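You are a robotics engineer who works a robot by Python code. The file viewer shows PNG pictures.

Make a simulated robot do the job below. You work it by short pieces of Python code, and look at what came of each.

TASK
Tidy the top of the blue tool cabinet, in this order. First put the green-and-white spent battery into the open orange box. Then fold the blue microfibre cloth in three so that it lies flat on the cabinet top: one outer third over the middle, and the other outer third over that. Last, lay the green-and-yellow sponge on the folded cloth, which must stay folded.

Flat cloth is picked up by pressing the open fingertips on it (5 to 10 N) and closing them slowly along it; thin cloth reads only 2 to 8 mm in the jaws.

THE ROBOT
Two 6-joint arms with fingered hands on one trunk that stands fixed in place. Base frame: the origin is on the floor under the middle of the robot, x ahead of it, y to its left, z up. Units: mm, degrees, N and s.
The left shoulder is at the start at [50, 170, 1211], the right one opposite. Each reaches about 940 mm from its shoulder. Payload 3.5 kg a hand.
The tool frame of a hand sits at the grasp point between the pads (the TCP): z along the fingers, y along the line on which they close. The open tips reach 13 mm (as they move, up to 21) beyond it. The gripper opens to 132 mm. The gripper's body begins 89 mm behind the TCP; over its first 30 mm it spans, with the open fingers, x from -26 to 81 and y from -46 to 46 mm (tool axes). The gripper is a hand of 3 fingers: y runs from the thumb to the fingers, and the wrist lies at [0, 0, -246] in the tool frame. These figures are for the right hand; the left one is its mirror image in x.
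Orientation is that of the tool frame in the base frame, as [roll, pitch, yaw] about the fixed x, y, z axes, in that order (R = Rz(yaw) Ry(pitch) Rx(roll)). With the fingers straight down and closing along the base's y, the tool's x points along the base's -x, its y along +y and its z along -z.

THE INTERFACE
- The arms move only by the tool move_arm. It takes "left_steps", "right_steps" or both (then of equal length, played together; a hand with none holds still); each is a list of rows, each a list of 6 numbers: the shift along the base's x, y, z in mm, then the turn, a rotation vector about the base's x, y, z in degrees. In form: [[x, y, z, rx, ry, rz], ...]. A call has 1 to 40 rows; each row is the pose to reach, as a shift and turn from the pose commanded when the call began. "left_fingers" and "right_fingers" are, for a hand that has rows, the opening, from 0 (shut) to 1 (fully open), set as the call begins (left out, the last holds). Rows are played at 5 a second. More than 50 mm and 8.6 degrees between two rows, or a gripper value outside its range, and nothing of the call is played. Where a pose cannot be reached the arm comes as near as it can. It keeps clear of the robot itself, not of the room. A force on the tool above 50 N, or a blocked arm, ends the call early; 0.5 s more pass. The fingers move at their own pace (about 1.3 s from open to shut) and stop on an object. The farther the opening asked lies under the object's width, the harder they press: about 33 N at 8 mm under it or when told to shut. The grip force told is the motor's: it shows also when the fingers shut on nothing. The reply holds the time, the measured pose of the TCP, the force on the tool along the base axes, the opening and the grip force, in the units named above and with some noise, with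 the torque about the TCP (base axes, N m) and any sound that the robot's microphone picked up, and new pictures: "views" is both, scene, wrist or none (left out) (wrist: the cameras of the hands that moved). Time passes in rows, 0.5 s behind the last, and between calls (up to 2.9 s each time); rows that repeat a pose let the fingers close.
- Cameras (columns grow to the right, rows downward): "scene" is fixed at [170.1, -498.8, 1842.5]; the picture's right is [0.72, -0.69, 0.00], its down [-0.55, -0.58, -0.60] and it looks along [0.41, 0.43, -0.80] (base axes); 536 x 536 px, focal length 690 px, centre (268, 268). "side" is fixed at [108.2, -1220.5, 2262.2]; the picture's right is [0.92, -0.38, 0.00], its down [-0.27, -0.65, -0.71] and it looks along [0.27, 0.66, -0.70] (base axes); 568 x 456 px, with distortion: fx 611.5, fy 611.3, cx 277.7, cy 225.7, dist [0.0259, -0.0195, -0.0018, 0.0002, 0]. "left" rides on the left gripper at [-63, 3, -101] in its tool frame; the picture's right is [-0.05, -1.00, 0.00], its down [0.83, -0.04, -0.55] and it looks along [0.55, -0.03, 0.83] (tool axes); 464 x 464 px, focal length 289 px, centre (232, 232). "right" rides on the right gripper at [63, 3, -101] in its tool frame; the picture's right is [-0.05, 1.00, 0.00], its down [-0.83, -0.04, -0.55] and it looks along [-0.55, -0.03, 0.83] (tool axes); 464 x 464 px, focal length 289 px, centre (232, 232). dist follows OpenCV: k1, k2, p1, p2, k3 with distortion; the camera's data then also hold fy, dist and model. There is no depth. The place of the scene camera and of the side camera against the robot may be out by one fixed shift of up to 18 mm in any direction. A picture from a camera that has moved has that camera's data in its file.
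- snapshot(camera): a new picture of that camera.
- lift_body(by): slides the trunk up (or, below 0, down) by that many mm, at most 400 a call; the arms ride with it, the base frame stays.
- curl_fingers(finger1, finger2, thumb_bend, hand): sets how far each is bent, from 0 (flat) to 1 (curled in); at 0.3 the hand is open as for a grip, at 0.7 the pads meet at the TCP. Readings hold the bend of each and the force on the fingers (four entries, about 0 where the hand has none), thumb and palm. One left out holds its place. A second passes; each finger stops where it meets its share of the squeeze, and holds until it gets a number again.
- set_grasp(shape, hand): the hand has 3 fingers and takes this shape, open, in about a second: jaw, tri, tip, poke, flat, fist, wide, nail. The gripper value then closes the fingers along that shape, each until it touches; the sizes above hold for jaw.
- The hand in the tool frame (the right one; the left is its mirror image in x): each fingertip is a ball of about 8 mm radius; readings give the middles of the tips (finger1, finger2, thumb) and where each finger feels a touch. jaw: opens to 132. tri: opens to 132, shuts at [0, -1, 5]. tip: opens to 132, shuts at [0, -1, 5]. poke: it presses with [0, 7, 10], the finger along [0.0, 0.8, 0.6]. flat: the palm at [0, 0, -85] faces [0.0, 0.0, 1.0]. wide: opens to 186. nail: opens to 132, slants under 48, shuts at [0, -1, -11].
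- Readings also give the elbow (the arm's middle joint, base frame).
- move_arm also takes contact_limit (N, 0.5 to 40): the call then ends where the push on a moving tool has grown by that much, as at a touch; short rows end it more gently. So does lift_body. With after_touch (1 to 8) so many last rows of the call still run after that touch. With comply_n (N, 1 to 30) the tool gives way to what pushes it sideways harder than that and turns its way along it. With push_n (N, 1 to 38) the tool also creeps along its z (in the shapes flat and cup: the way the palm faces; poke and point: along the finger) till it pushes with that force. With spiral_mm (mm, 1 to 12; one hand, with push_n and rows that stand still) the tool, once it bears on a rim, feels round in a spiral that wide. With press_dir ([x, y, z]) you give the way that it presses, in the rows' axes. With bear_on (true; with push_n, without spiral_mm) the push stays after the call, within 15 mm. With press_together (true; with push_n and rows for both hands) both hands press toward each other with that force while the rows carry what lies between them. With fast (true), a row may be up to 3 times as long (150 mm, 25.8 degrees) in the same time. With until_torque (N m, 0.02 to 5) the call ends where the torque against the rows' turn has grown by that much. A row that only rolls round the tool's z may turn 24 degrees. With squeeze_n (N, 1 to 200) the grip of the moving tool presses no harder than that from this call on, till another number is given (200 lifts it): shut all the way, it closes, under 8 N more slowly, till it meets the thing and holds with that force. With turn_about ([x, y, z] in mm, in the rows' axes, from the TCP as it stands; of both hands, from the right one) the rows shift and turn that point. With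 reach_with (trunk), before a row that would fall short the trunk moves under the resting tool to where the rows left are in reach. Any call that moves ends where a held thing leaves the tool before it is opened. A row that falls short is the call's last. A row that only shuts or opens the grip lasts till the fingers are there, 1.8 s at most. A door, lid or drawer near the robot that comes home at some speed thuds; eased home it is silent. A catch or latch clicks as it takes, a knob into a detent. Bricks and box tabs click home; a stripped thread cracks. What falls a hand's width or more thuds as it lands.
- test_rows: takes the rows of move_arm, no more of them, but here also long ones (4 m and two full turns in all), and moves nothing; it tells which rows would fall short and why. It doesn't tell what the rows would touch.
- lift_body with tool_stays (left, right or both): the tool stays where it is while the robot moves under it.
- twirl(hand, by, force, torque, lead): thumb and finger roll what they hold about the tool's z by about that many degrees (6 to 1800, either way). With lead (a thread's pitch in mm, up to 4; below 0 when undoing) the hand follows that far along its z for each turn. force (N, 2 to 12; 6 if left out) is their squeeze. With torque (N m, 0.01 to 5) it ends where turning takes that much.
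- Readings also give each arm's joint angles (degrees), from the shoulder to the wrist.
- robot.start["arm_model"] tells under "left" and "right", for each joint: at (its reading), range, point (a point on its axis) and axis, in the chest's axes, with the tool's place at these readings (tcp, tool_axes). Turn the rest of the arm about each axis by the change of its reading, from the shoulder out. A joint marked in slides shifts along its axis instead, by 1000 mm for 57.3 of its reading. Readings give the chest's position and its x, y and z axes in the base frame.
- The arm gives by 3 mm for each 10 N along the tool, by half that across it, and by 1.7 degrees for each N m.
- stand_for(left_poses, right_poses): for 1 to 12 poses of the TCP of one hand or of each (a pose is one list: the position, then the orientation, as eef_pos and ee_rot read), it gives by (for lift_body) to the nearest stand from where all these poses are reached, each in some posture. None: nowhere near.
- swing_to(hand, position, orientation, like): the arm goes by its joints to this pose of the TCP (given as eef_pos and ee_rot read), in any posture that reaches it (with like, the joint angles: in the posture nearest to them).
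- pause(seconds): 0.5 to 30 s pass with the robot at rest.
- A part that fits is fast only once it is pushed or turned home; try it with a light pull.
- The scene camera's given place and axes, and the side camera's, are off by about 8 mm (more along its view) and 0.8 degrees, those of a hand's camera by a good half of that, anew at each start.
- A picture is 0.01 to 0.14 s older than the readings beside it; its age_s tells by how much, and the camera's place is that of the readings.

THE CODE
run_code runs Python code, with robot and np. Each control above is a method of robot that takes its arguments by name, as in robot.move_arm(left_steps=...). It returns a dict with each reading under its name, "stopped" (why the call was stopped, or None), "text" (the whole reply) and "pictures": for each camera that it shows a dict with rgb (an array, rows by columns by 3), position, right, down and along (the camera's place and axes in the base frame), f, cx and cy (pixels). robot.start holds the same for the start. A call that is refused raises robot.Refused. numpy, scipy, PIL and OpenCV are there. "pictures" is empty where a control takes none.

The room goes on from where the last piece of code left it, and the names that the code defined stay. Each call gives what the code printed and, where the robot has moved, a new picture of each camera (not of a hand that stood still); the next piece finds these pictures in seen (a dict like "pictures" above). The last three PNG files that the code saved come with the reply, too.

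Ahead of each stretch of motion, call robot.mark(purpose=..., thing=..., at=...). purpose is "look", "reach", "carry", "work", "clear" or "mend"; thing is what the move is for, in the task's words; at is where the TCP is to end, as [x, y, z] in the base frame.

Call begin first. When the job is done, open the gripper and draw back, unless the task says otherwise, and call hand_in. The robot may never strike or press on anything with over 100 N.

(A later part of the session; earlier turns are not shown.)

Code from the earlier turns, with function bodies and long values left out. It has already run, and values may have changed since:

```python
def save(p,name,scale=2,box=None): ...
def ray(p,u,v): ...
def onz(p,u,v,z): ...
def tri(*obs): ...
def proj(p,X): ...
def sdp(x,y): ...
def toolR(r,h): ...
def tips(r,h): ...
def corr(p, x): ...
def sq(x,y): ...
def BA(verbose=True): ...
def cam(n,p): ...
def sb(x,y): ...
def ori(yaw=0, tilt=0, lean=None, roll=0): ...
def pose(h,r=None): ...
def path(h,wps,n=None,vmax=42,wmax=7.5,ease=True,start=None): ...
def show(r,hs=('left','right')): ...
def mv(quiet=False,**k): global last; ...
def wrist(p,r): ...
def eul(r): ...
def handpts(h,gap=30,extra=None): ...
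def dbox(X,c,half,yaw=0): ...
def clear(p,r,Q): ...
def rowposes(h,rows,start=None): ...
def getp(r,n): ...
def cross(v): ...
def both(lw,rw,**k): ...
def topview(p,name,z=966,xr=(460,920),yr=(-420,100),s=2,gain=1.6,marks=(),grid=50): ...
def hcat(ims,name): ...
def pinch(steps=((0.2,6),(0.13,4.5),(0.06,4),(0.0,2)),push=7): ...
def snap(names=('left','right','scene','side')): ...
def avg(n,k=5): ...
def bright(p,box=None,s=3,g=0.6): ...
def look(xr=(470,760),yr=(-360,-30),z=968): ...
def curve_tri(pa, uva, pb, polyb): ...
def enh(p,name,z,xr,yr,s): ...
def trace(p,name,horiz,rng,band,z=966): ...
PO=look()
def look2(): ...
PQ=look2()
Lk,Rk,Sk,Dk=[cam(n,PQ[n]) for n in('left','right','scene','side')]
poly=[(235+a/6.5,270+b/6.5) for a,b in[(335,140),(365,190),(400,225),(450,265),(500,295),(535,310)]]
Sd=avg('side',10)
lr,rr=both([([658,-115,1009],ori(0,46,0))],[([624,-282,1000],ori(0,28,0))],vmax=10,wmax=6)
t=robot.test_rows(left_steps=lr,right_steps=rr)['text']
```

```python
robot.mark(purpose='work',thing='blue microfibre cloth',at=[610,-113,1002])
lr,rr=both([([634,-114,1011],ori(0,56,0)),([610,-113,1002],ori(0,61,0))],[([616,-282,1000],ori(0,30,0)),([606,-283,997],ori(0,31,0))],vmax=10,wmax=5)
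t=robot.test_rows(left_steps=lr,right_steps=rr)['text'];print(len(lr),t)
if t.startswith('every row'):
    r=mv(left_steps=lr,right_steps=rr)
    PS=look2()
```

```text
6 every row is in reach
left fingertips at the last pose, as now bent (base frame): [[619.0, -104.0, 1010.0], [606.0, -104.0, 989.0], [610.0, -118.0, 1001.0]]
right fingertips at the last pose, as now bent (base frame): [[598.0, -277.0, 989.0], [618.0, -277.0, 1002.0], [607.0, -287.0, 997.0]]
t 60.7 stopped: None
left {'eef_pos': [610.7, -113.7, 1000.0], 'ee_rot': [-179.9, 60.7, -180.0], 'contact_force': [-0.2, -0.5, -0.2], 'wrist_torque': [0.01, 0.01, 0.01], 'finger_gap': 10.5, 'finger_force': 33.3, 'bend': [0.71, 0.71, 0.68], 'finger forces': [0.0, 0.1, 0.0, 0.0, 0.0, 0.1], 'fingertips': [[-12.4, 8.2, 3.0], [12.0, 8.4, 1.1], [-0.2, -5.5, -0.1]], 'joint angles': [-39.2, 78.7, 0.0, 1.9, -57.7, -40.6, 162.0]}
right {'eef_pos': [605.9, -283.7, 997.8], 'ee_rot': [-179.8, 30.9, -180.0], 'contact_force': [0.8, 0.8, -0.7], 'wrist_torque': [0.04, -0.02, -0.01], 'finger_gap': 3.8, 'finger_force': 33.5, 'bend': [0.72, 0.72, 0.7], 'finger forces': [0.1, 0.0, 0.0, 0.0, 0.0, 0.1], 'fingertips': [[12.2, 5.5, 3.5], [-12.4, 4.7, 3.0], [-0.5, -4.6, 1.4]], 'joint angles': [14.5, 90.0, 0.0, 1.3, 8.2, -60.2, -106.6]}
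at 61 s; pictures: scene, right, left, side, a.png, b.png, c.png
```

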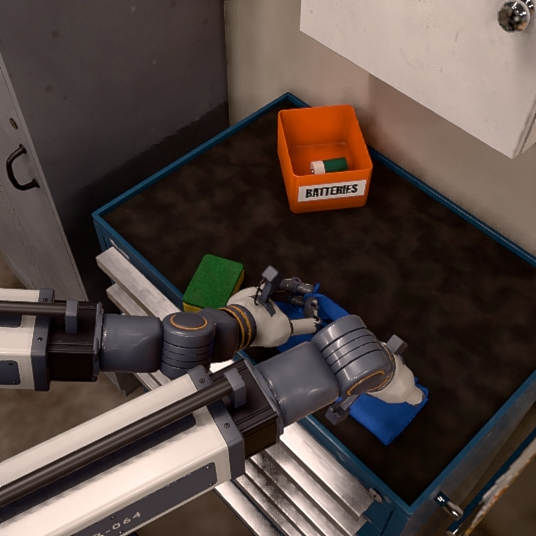

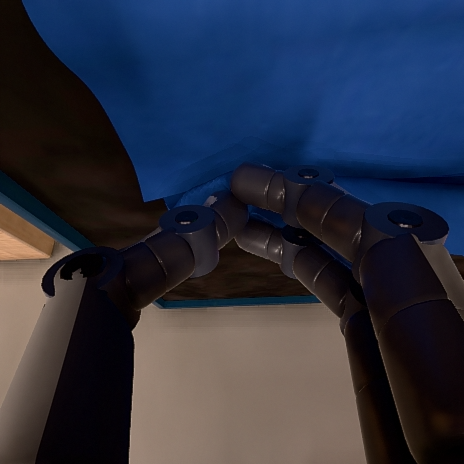

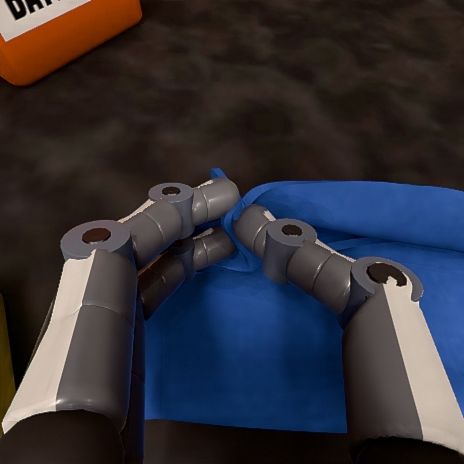

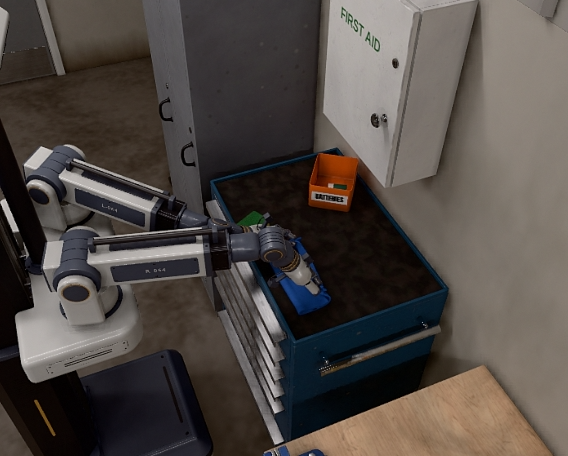

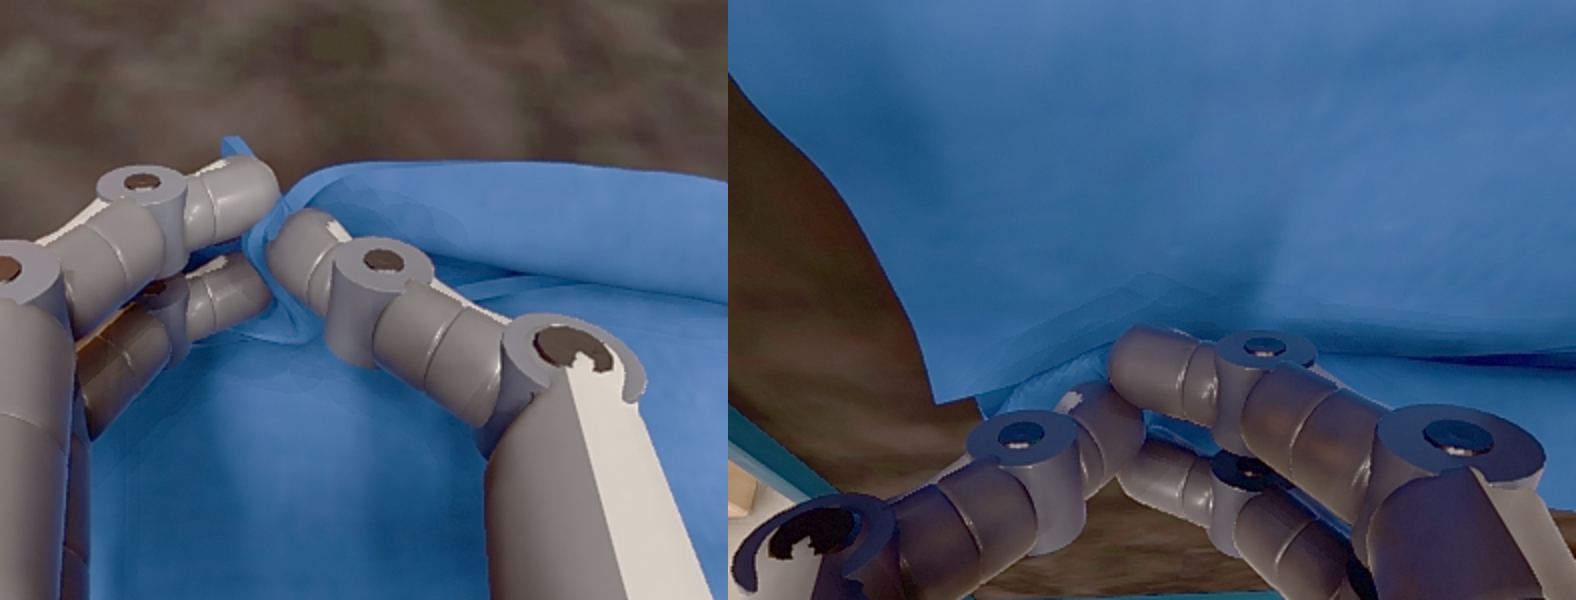

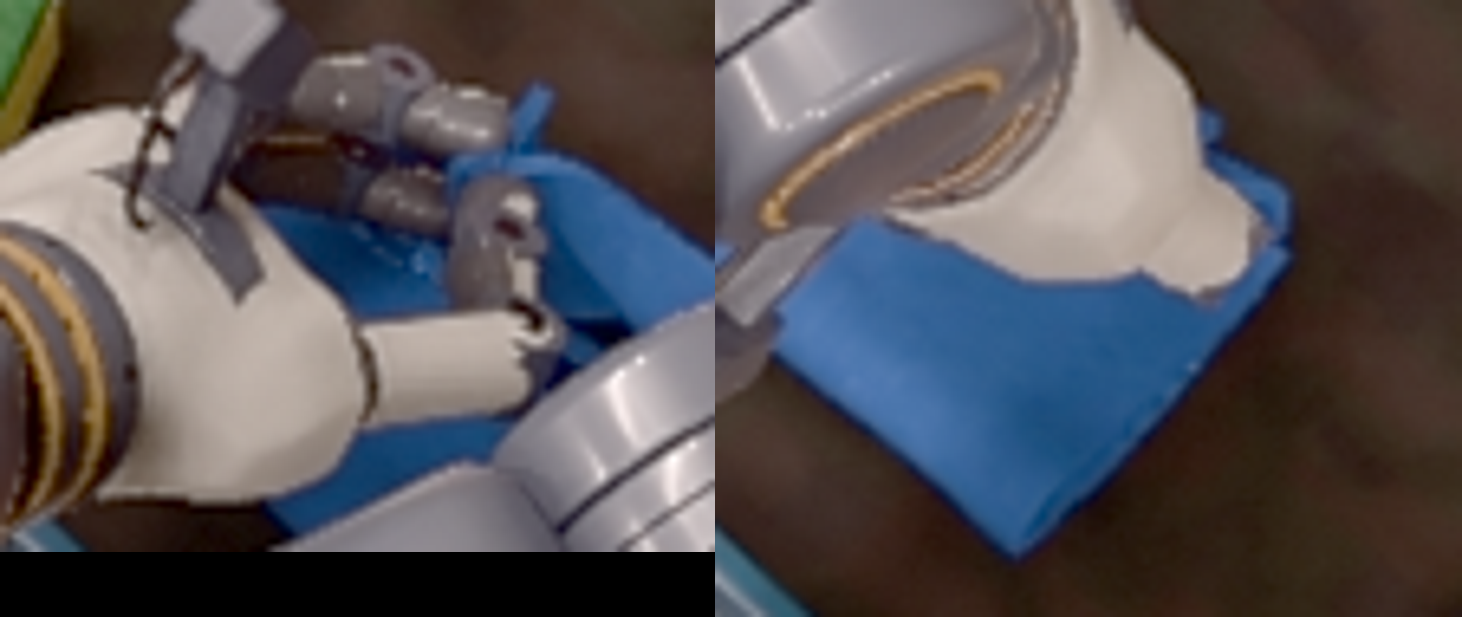

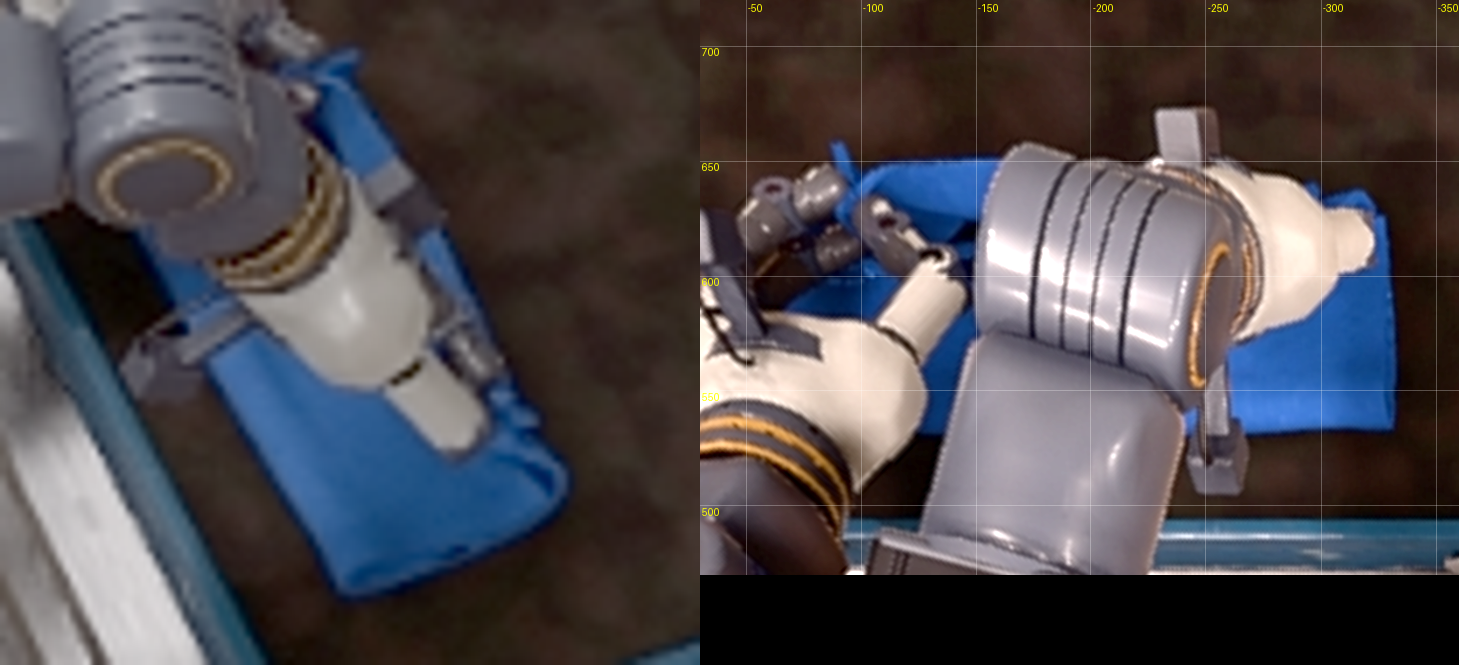

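```python
lr,rr=both([([596,-111,997],ori(0,61,0))],[([590,-285,992],ori(0,30,0))],vmax=6,wmax=5)
t=robot.test_rows(left_steps=lr,right_steps=rr)['text'];print(len(lr),t)
if t.startswith('every row'):
    r=mv(left_steps=lr,right_steps=rr)
    PT=look2()
    Lk,Rk,Sk,Dk=[cam(n,PT[n]) for n in('left','right','scene','side')]
```

```text
4 every row is in reach
left fingertips at the last pose, as now bent (base frame): [[604.0, -101.0, 1007.0], [592.0, -101.0, 986.0], [596.0, -115.0, 998.0]]
right fingertips at the last pose, as now bent (base frame): [[582.0, -279.0, 984.0], [602.0, -279.0, 996.0], [591.0, -289.0, 992.0]]
t 62.3 stopped: None
left {'eef_pos': [595.7, -109.3, 998.7], 'ee_rot': [179.9, 61.2, 179.8], 'contact_force': [0.5, -0.6, 1.7], 'wrist_torque': [-0.02, 0.04, -0.02], 'finger_gap': 10.6, 'finger_force': 32.9, 'bend': [0.71, 0.71, 0.68], 'finger forces': [0.0, 0.1, 0.0, 0.0, 0.0, 0.0], 'fingertips': [[-12.4, 8.2, 3.0], [12.0, 8.4, 1.1], [-0.2, -5.5, -0.1]], 'joint angles': [-40.3, 77.8, 0.0, 1.2, -60.0, -40.8, 164.7]}
right {'eef_pos': [589.5, -283.9, 992.9], 'ee_rot': [-179.8, 30.1, 179.8], 'contact_force': [1.0, 0.2, -0.8], 'wrist_torque': [0.0, -0.02, 0.02], 'finger_gap': 3.8, 'finger_force': 33.0, 'bend': [0.72, 0.72, 0.7], 'finger forces': [0.0, 0.1, 0.0, 0.0, 0.0, 0.1], 'fingertips': [[12.2, 5.5, 3.5], [-12.4, 4.7, 3.0], [-0.5, -4.6, 1.4]], 'joint angles': [15.1, 89.4, 0.0, 0.6, 8.4, -60.4, -107.2]}
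at 62 s; pictures: scene, right, left, side, a.png, b.png, c.png
```

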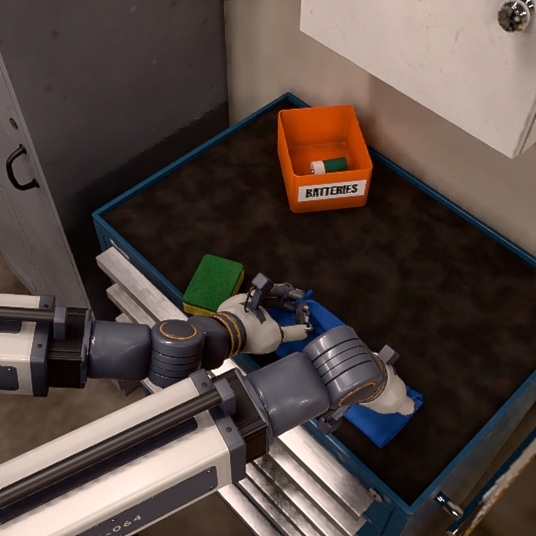

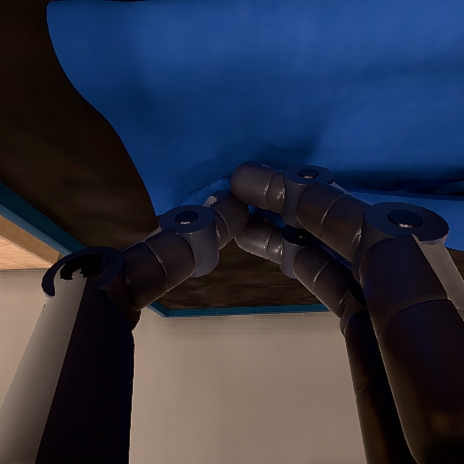

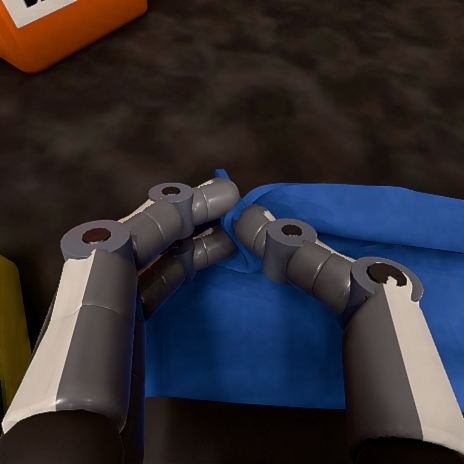

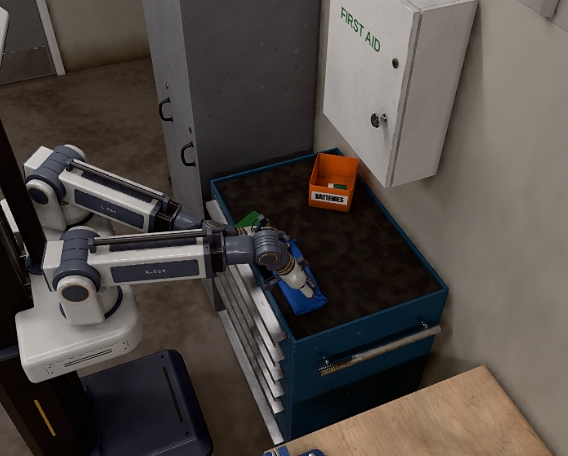

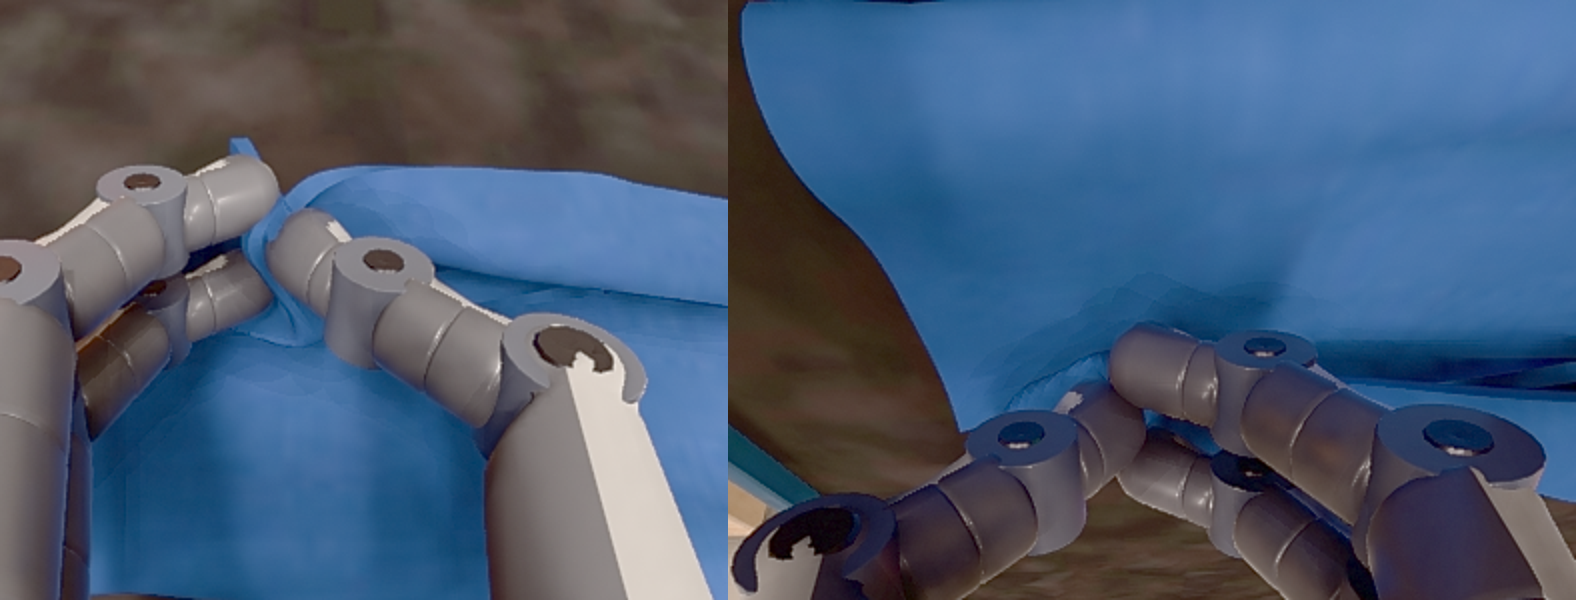

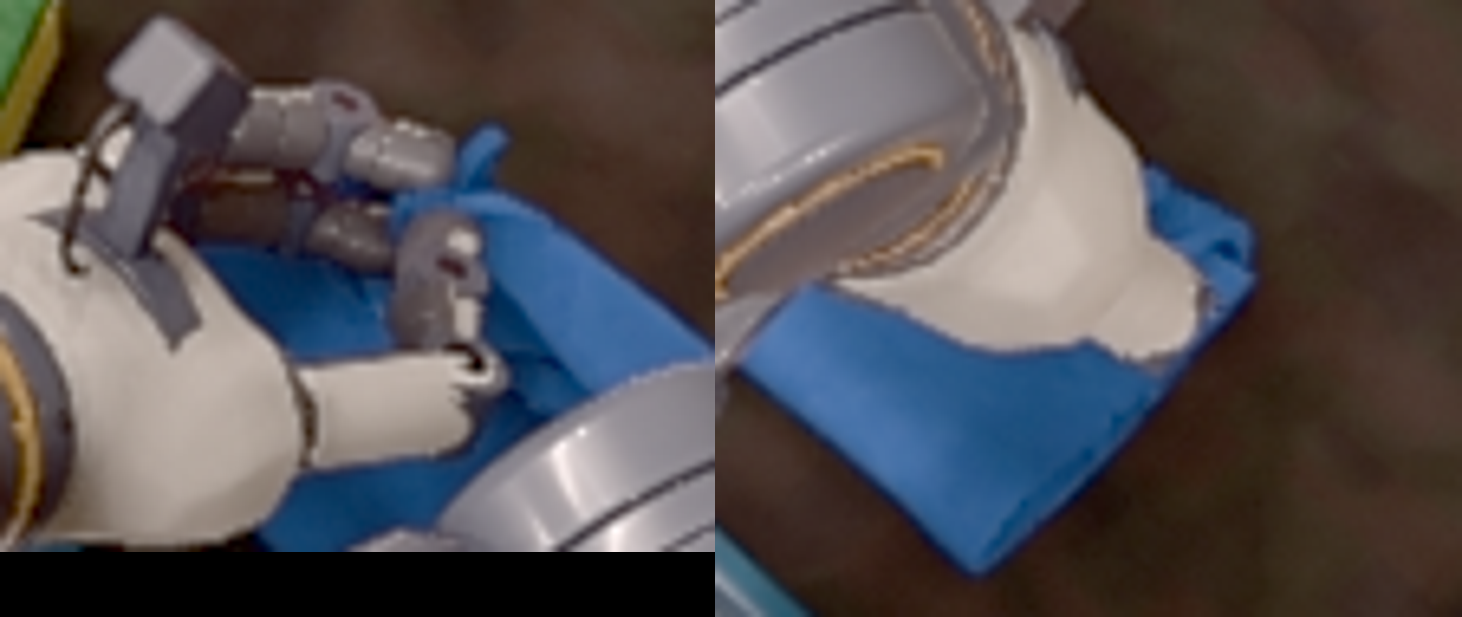

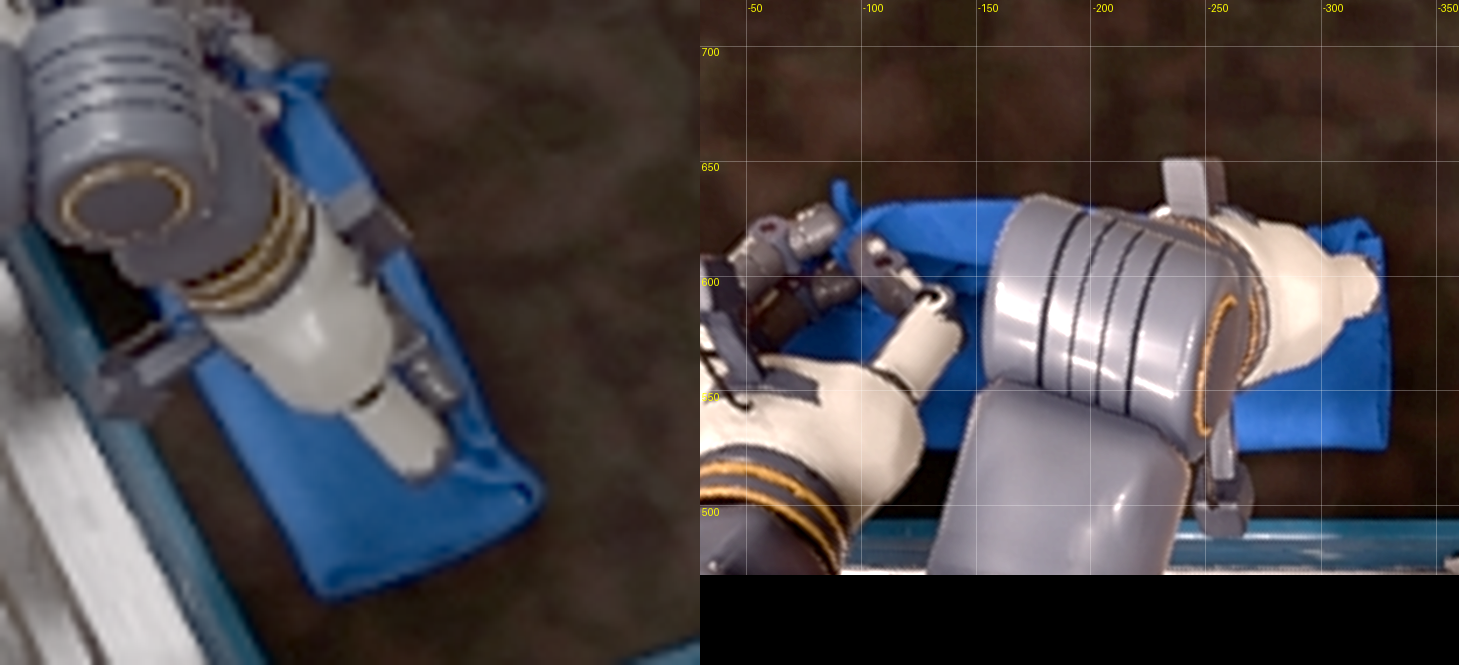

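```python
bright(avg('left',8),(140,150,464,310),4.4,0.55).save('a.png')
bright(avg('right',8),(130,140,464,260),4.4,0.45).save('b.png')
for n,uv in dict(crest=(255,272),edgeL=(205,268),edgeM=(375,252),bendM=(400,245),bendM2=(460,252),farM=(400,186),farM2=(460,199)).items():
    print(n,[onz(Lk,*uv,z).round().tolist() for z in(972,985,1005)])
for n,uv in dict(edge=(440,182),bend=(440,195),edge2=(350,172)).items():
    print(n,[onz(Rk,*uv,z).round().tolist() for z in(972,985,995)])
print(curve_tri(Lk,(400,186),Sk,[(311,300),(330,312),(345,325)]))
print(curve_tri(Lk,(375,241),Sk,[(313,318),(320,325),(327,331)]))
```

```text
crest [[583.0, -121.0, 972.0], [579.0, -119.0, 985.0], [572.0, -117.0, 1005.0]]
edgeL [[585.0, -96.0, 972.0], [580.0, -97.0, 985.0], [572.0, -98.0, 1005.0]]
edgeM [[597.0, -183.0, 972.0], [591.0, -175.0, 985.0], [582.0, -163.0, 1005.0]]
bendM [[601.0, -197.0, 972.0], [595.0, -188.0, 985.0], [585.0, -174.0, 1005.0]]
bendM2 [[599.0, -228.0, 972.0], [593.0, -216.0, 985.0], [583.0, -198.0, 1005.0]]
farM [[640.0, -207.0, 972.0], [630.0, -197.0, 985.0], [614.0, -181.0, 1005.0]]
farM2 [[633.0, -240.0, 972.0], [623.0, -227.0, 985.0], [608.0, -207.0, 1005.0]]
edge [[604.0, -192.0, 972.0], [585.0, -208.0, 985.0], [570.0, -220.0, 995.0]]
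bend [[616.0, -186.0, 972.0], [594.0, -203.0, 985.0], [578.0, -216.0, 995.0]]
edge2 [[594.0, -236.0, 972.0], [576.0, -244.0, 985.0], [562.0, -250.0, 995.0]]
(array([ 613.2, -180.6, 1006. ]), np.float64(0.1))
(array([ 589.1, -167.7,  999.6]), np.float64(1.0))
at 62 s; pictures: a.png, b.png
```

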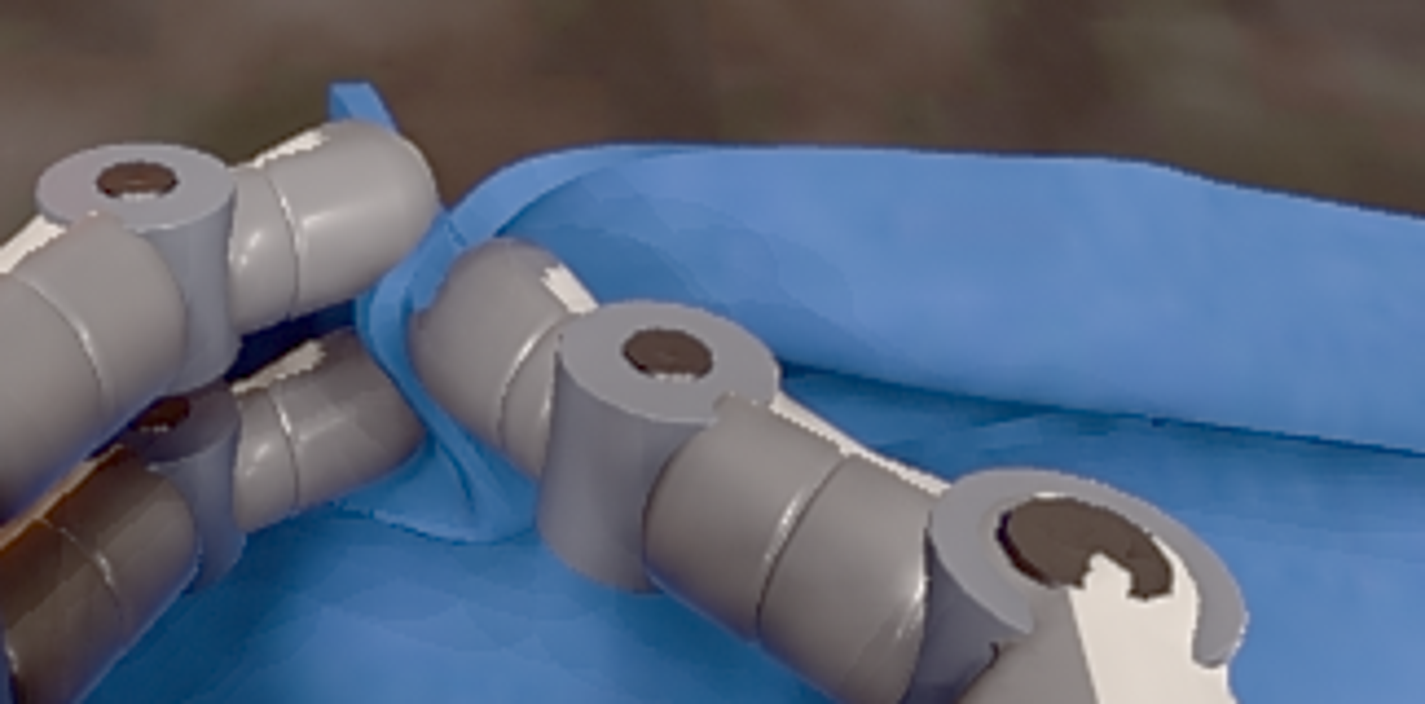

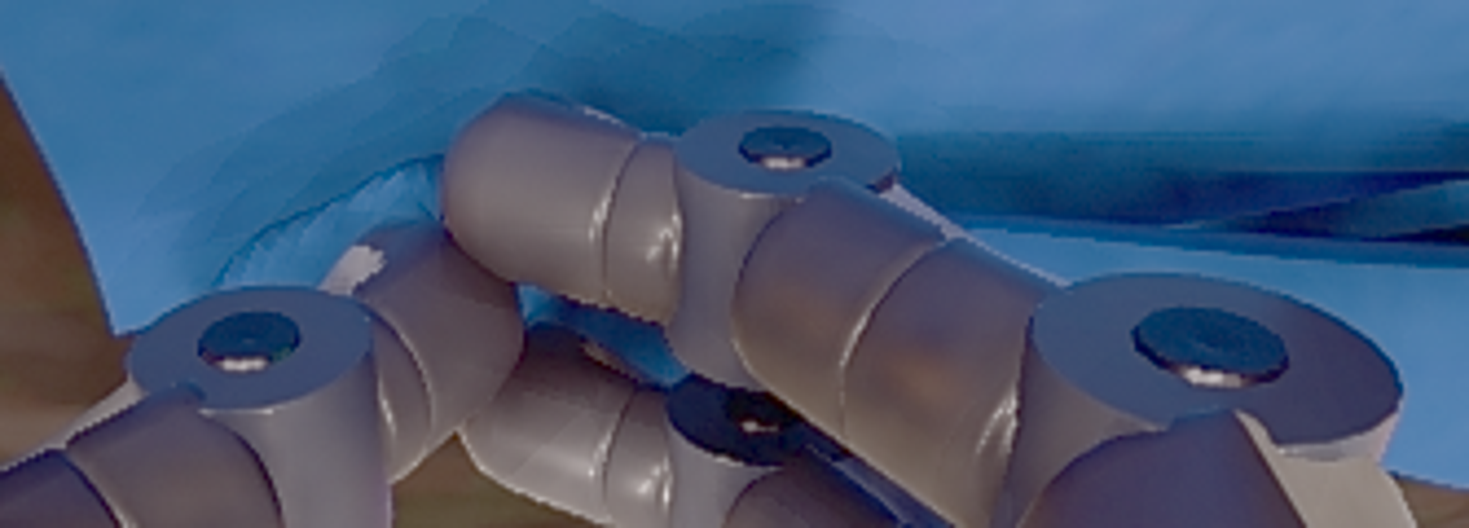

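```python
lr,rr=both([([592,-109,1004],ori(0,60,0)),([585,-109,1006],ori(0,59,0))],[([582,-284,999],ori(0,27,0)),([570,-284,1001],ori(0,24,0))],vmax=8,wmax=5)
t=robot.test_rows(left_steps=lr,right_steps=rr)['text'];print(len(lr),t)
if t.startswith('every row'):
    r=mv(left_steps=lr,right_steps=rr)
    PU=look2()
```

```text
3 every row is in reach
left fingertips at the last pose, as now bent (base frame): [[594.0, -101.0, 1014.0], [580.0, -101.0, 994.0], [585.0, -115.0, 1005.0]]
right fingertips at the last pose, as now bent (base frame): [[561.0, -279.0, 993.0], [583.0, -279.0, 1003.0], [571.0, -289.0, 1000.0]]
t 63.5 stopped: None
left {'eef_pos': [585.3, -109.0, 1005.2], 'ee_rot': [-179.5, 59.2, -179.6], 'contact_force': [0.0, -0.4, 0.7], 'wrist_torque': [0.0, 0.02, -0.02], 'finger_gap': 10.5, 'finger_force': 33.0, 'bend': [0.71, 0.71, 0.68], 'finger forces': [0.0, 0.0, 0.0, 0.1, 0.1, 0.0], 'fingertips': [[-12.4, 8.2, 3.0], [12.0, 8.4, 1.1], [-0.2, -5.5, -0.1]], 'joint angles': [-40.7, 79.6, 0.0, 0.7, -55.2, -42.6, 160.5]}
right {'eef_pos': [571.9, -284.4, 1000.1], 'ee_rot': [179.9, 23.7, -179.6], 'contact_force': [0.3, -0.3, 0.2], 'wrist_torque': [-0.02, -0.02, 0.0], 'finger_gap': 3.8, 'finger_force': 32.8, 'bend': [0.72, 0.72, 0.7], 'finger forces': [0.1, 0.1, 0.1, 0.1, 0.1, 0.0], 'fingertips': [[12.2, 5.5, 3.5], [-12.4, 4.7, 3.0], [-0.5, -4.6, 1.4]], 'joint angles': [15.1, 92.1, 0.0, 1.0, 6.6, -69.3, -106.6]}
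at 64 s; pictures: scene, right, left, side, a.png, b.png, c.png
```

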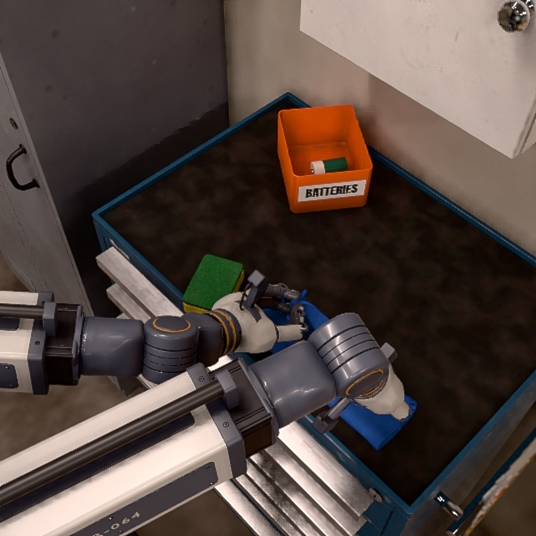

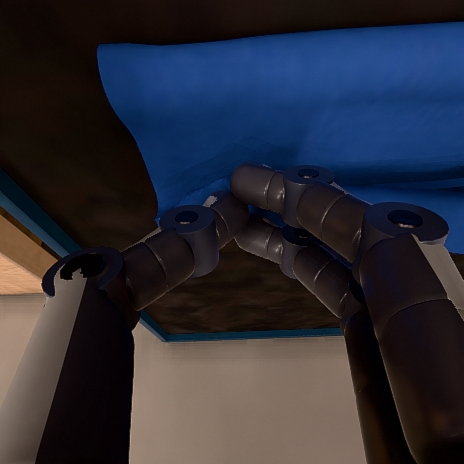

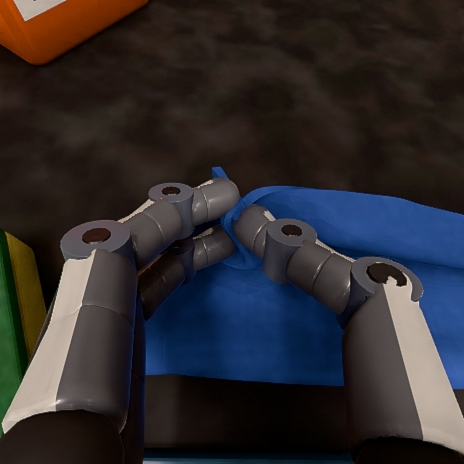

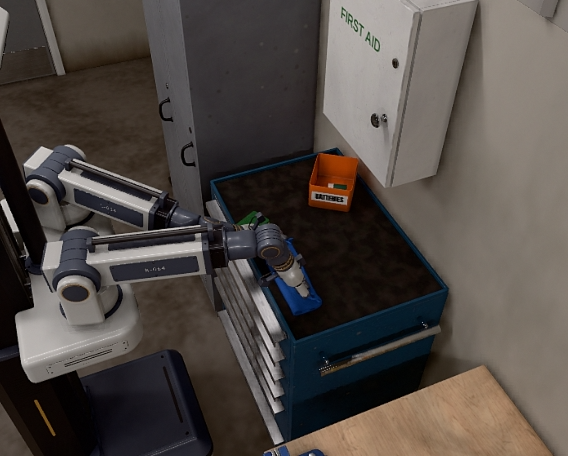

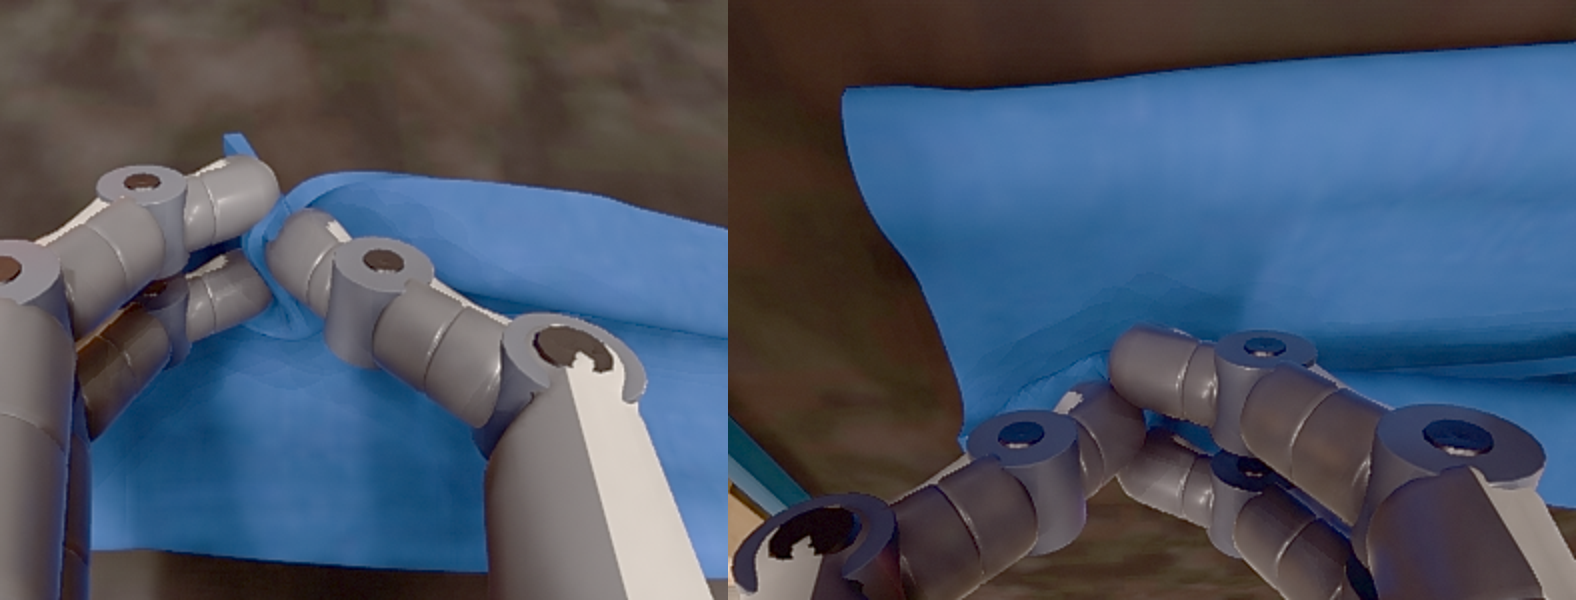

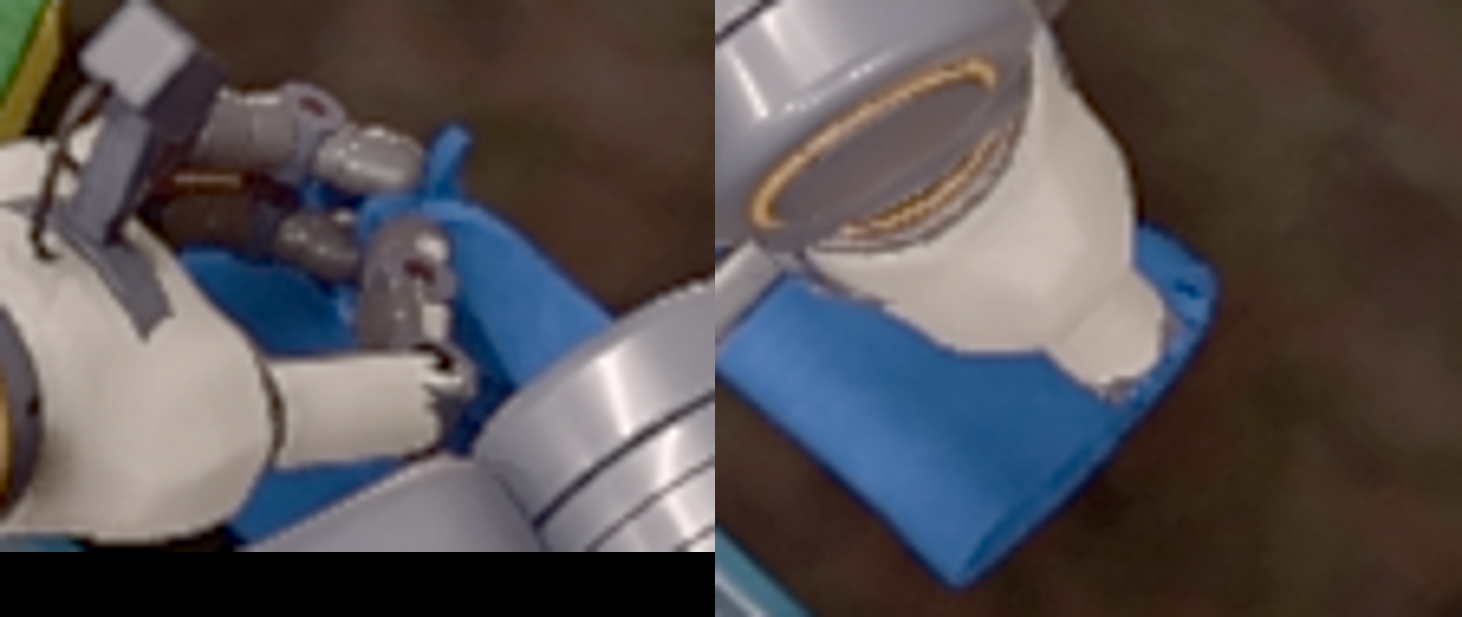

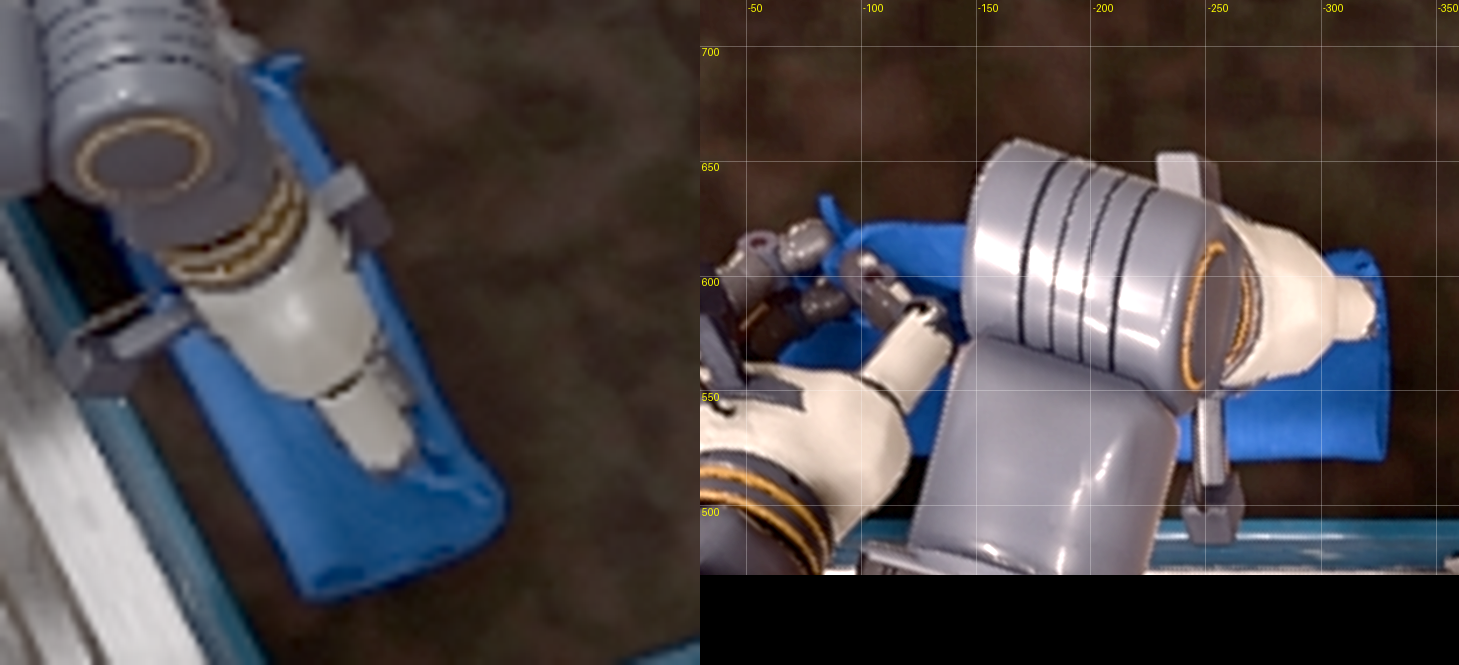

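```python
robot.mark(purpose='clear',thing='blue microfibre cloth',at=[540,-100,1040])
lr=path('left',[([565,-107,1010],ori(0,50,0)),([540,-100,1040],ori(0,36,0))],vmax=12,wmax=6)
t=robot.test_rows(left_steps=lr)['text'];print(len(lr),t)
if t.startswith('every row'):
    r=mv(left_steps=lr,left_fingers=0.3)
    PV=look2()
```

```text
6 every row is in reach
left fingertips at the last pose, as now bent (base frame): [[551.0, -92.0, 1045.0], [531.0, -92.0, 1031.0], [540.0, -106.0, 1040.0]]
t 65.1 stopped: None
left {'eef_pos': [539.8, -101.7, 1040.5], 'ee_rot': [179.7, 36.0, 179.7], 'contact_force': [0.6, -0.2, 0.4], 'wrist_torque': [0.01, -0.01, 0.0], 'finger_gap': 40.7, 'finger_force': 0.0, 'bend': [0.58, 0.58, 0.58], 'finger forces': [0.1, 0.1, 0.0, 0.1, 0.0, 0.0], 'fingertips': [[-12.2, 28.3, 5.1], [12.0, 28.4, 4.9], [0.5, -29.0, 3.7]], 'joint angles': [-38.2, 93.9, 0.0, 1.1, -23.6, -66.1, 132.3]}
at 65 s; pictures: scene, left, side, a.png, b.png, c.png
```

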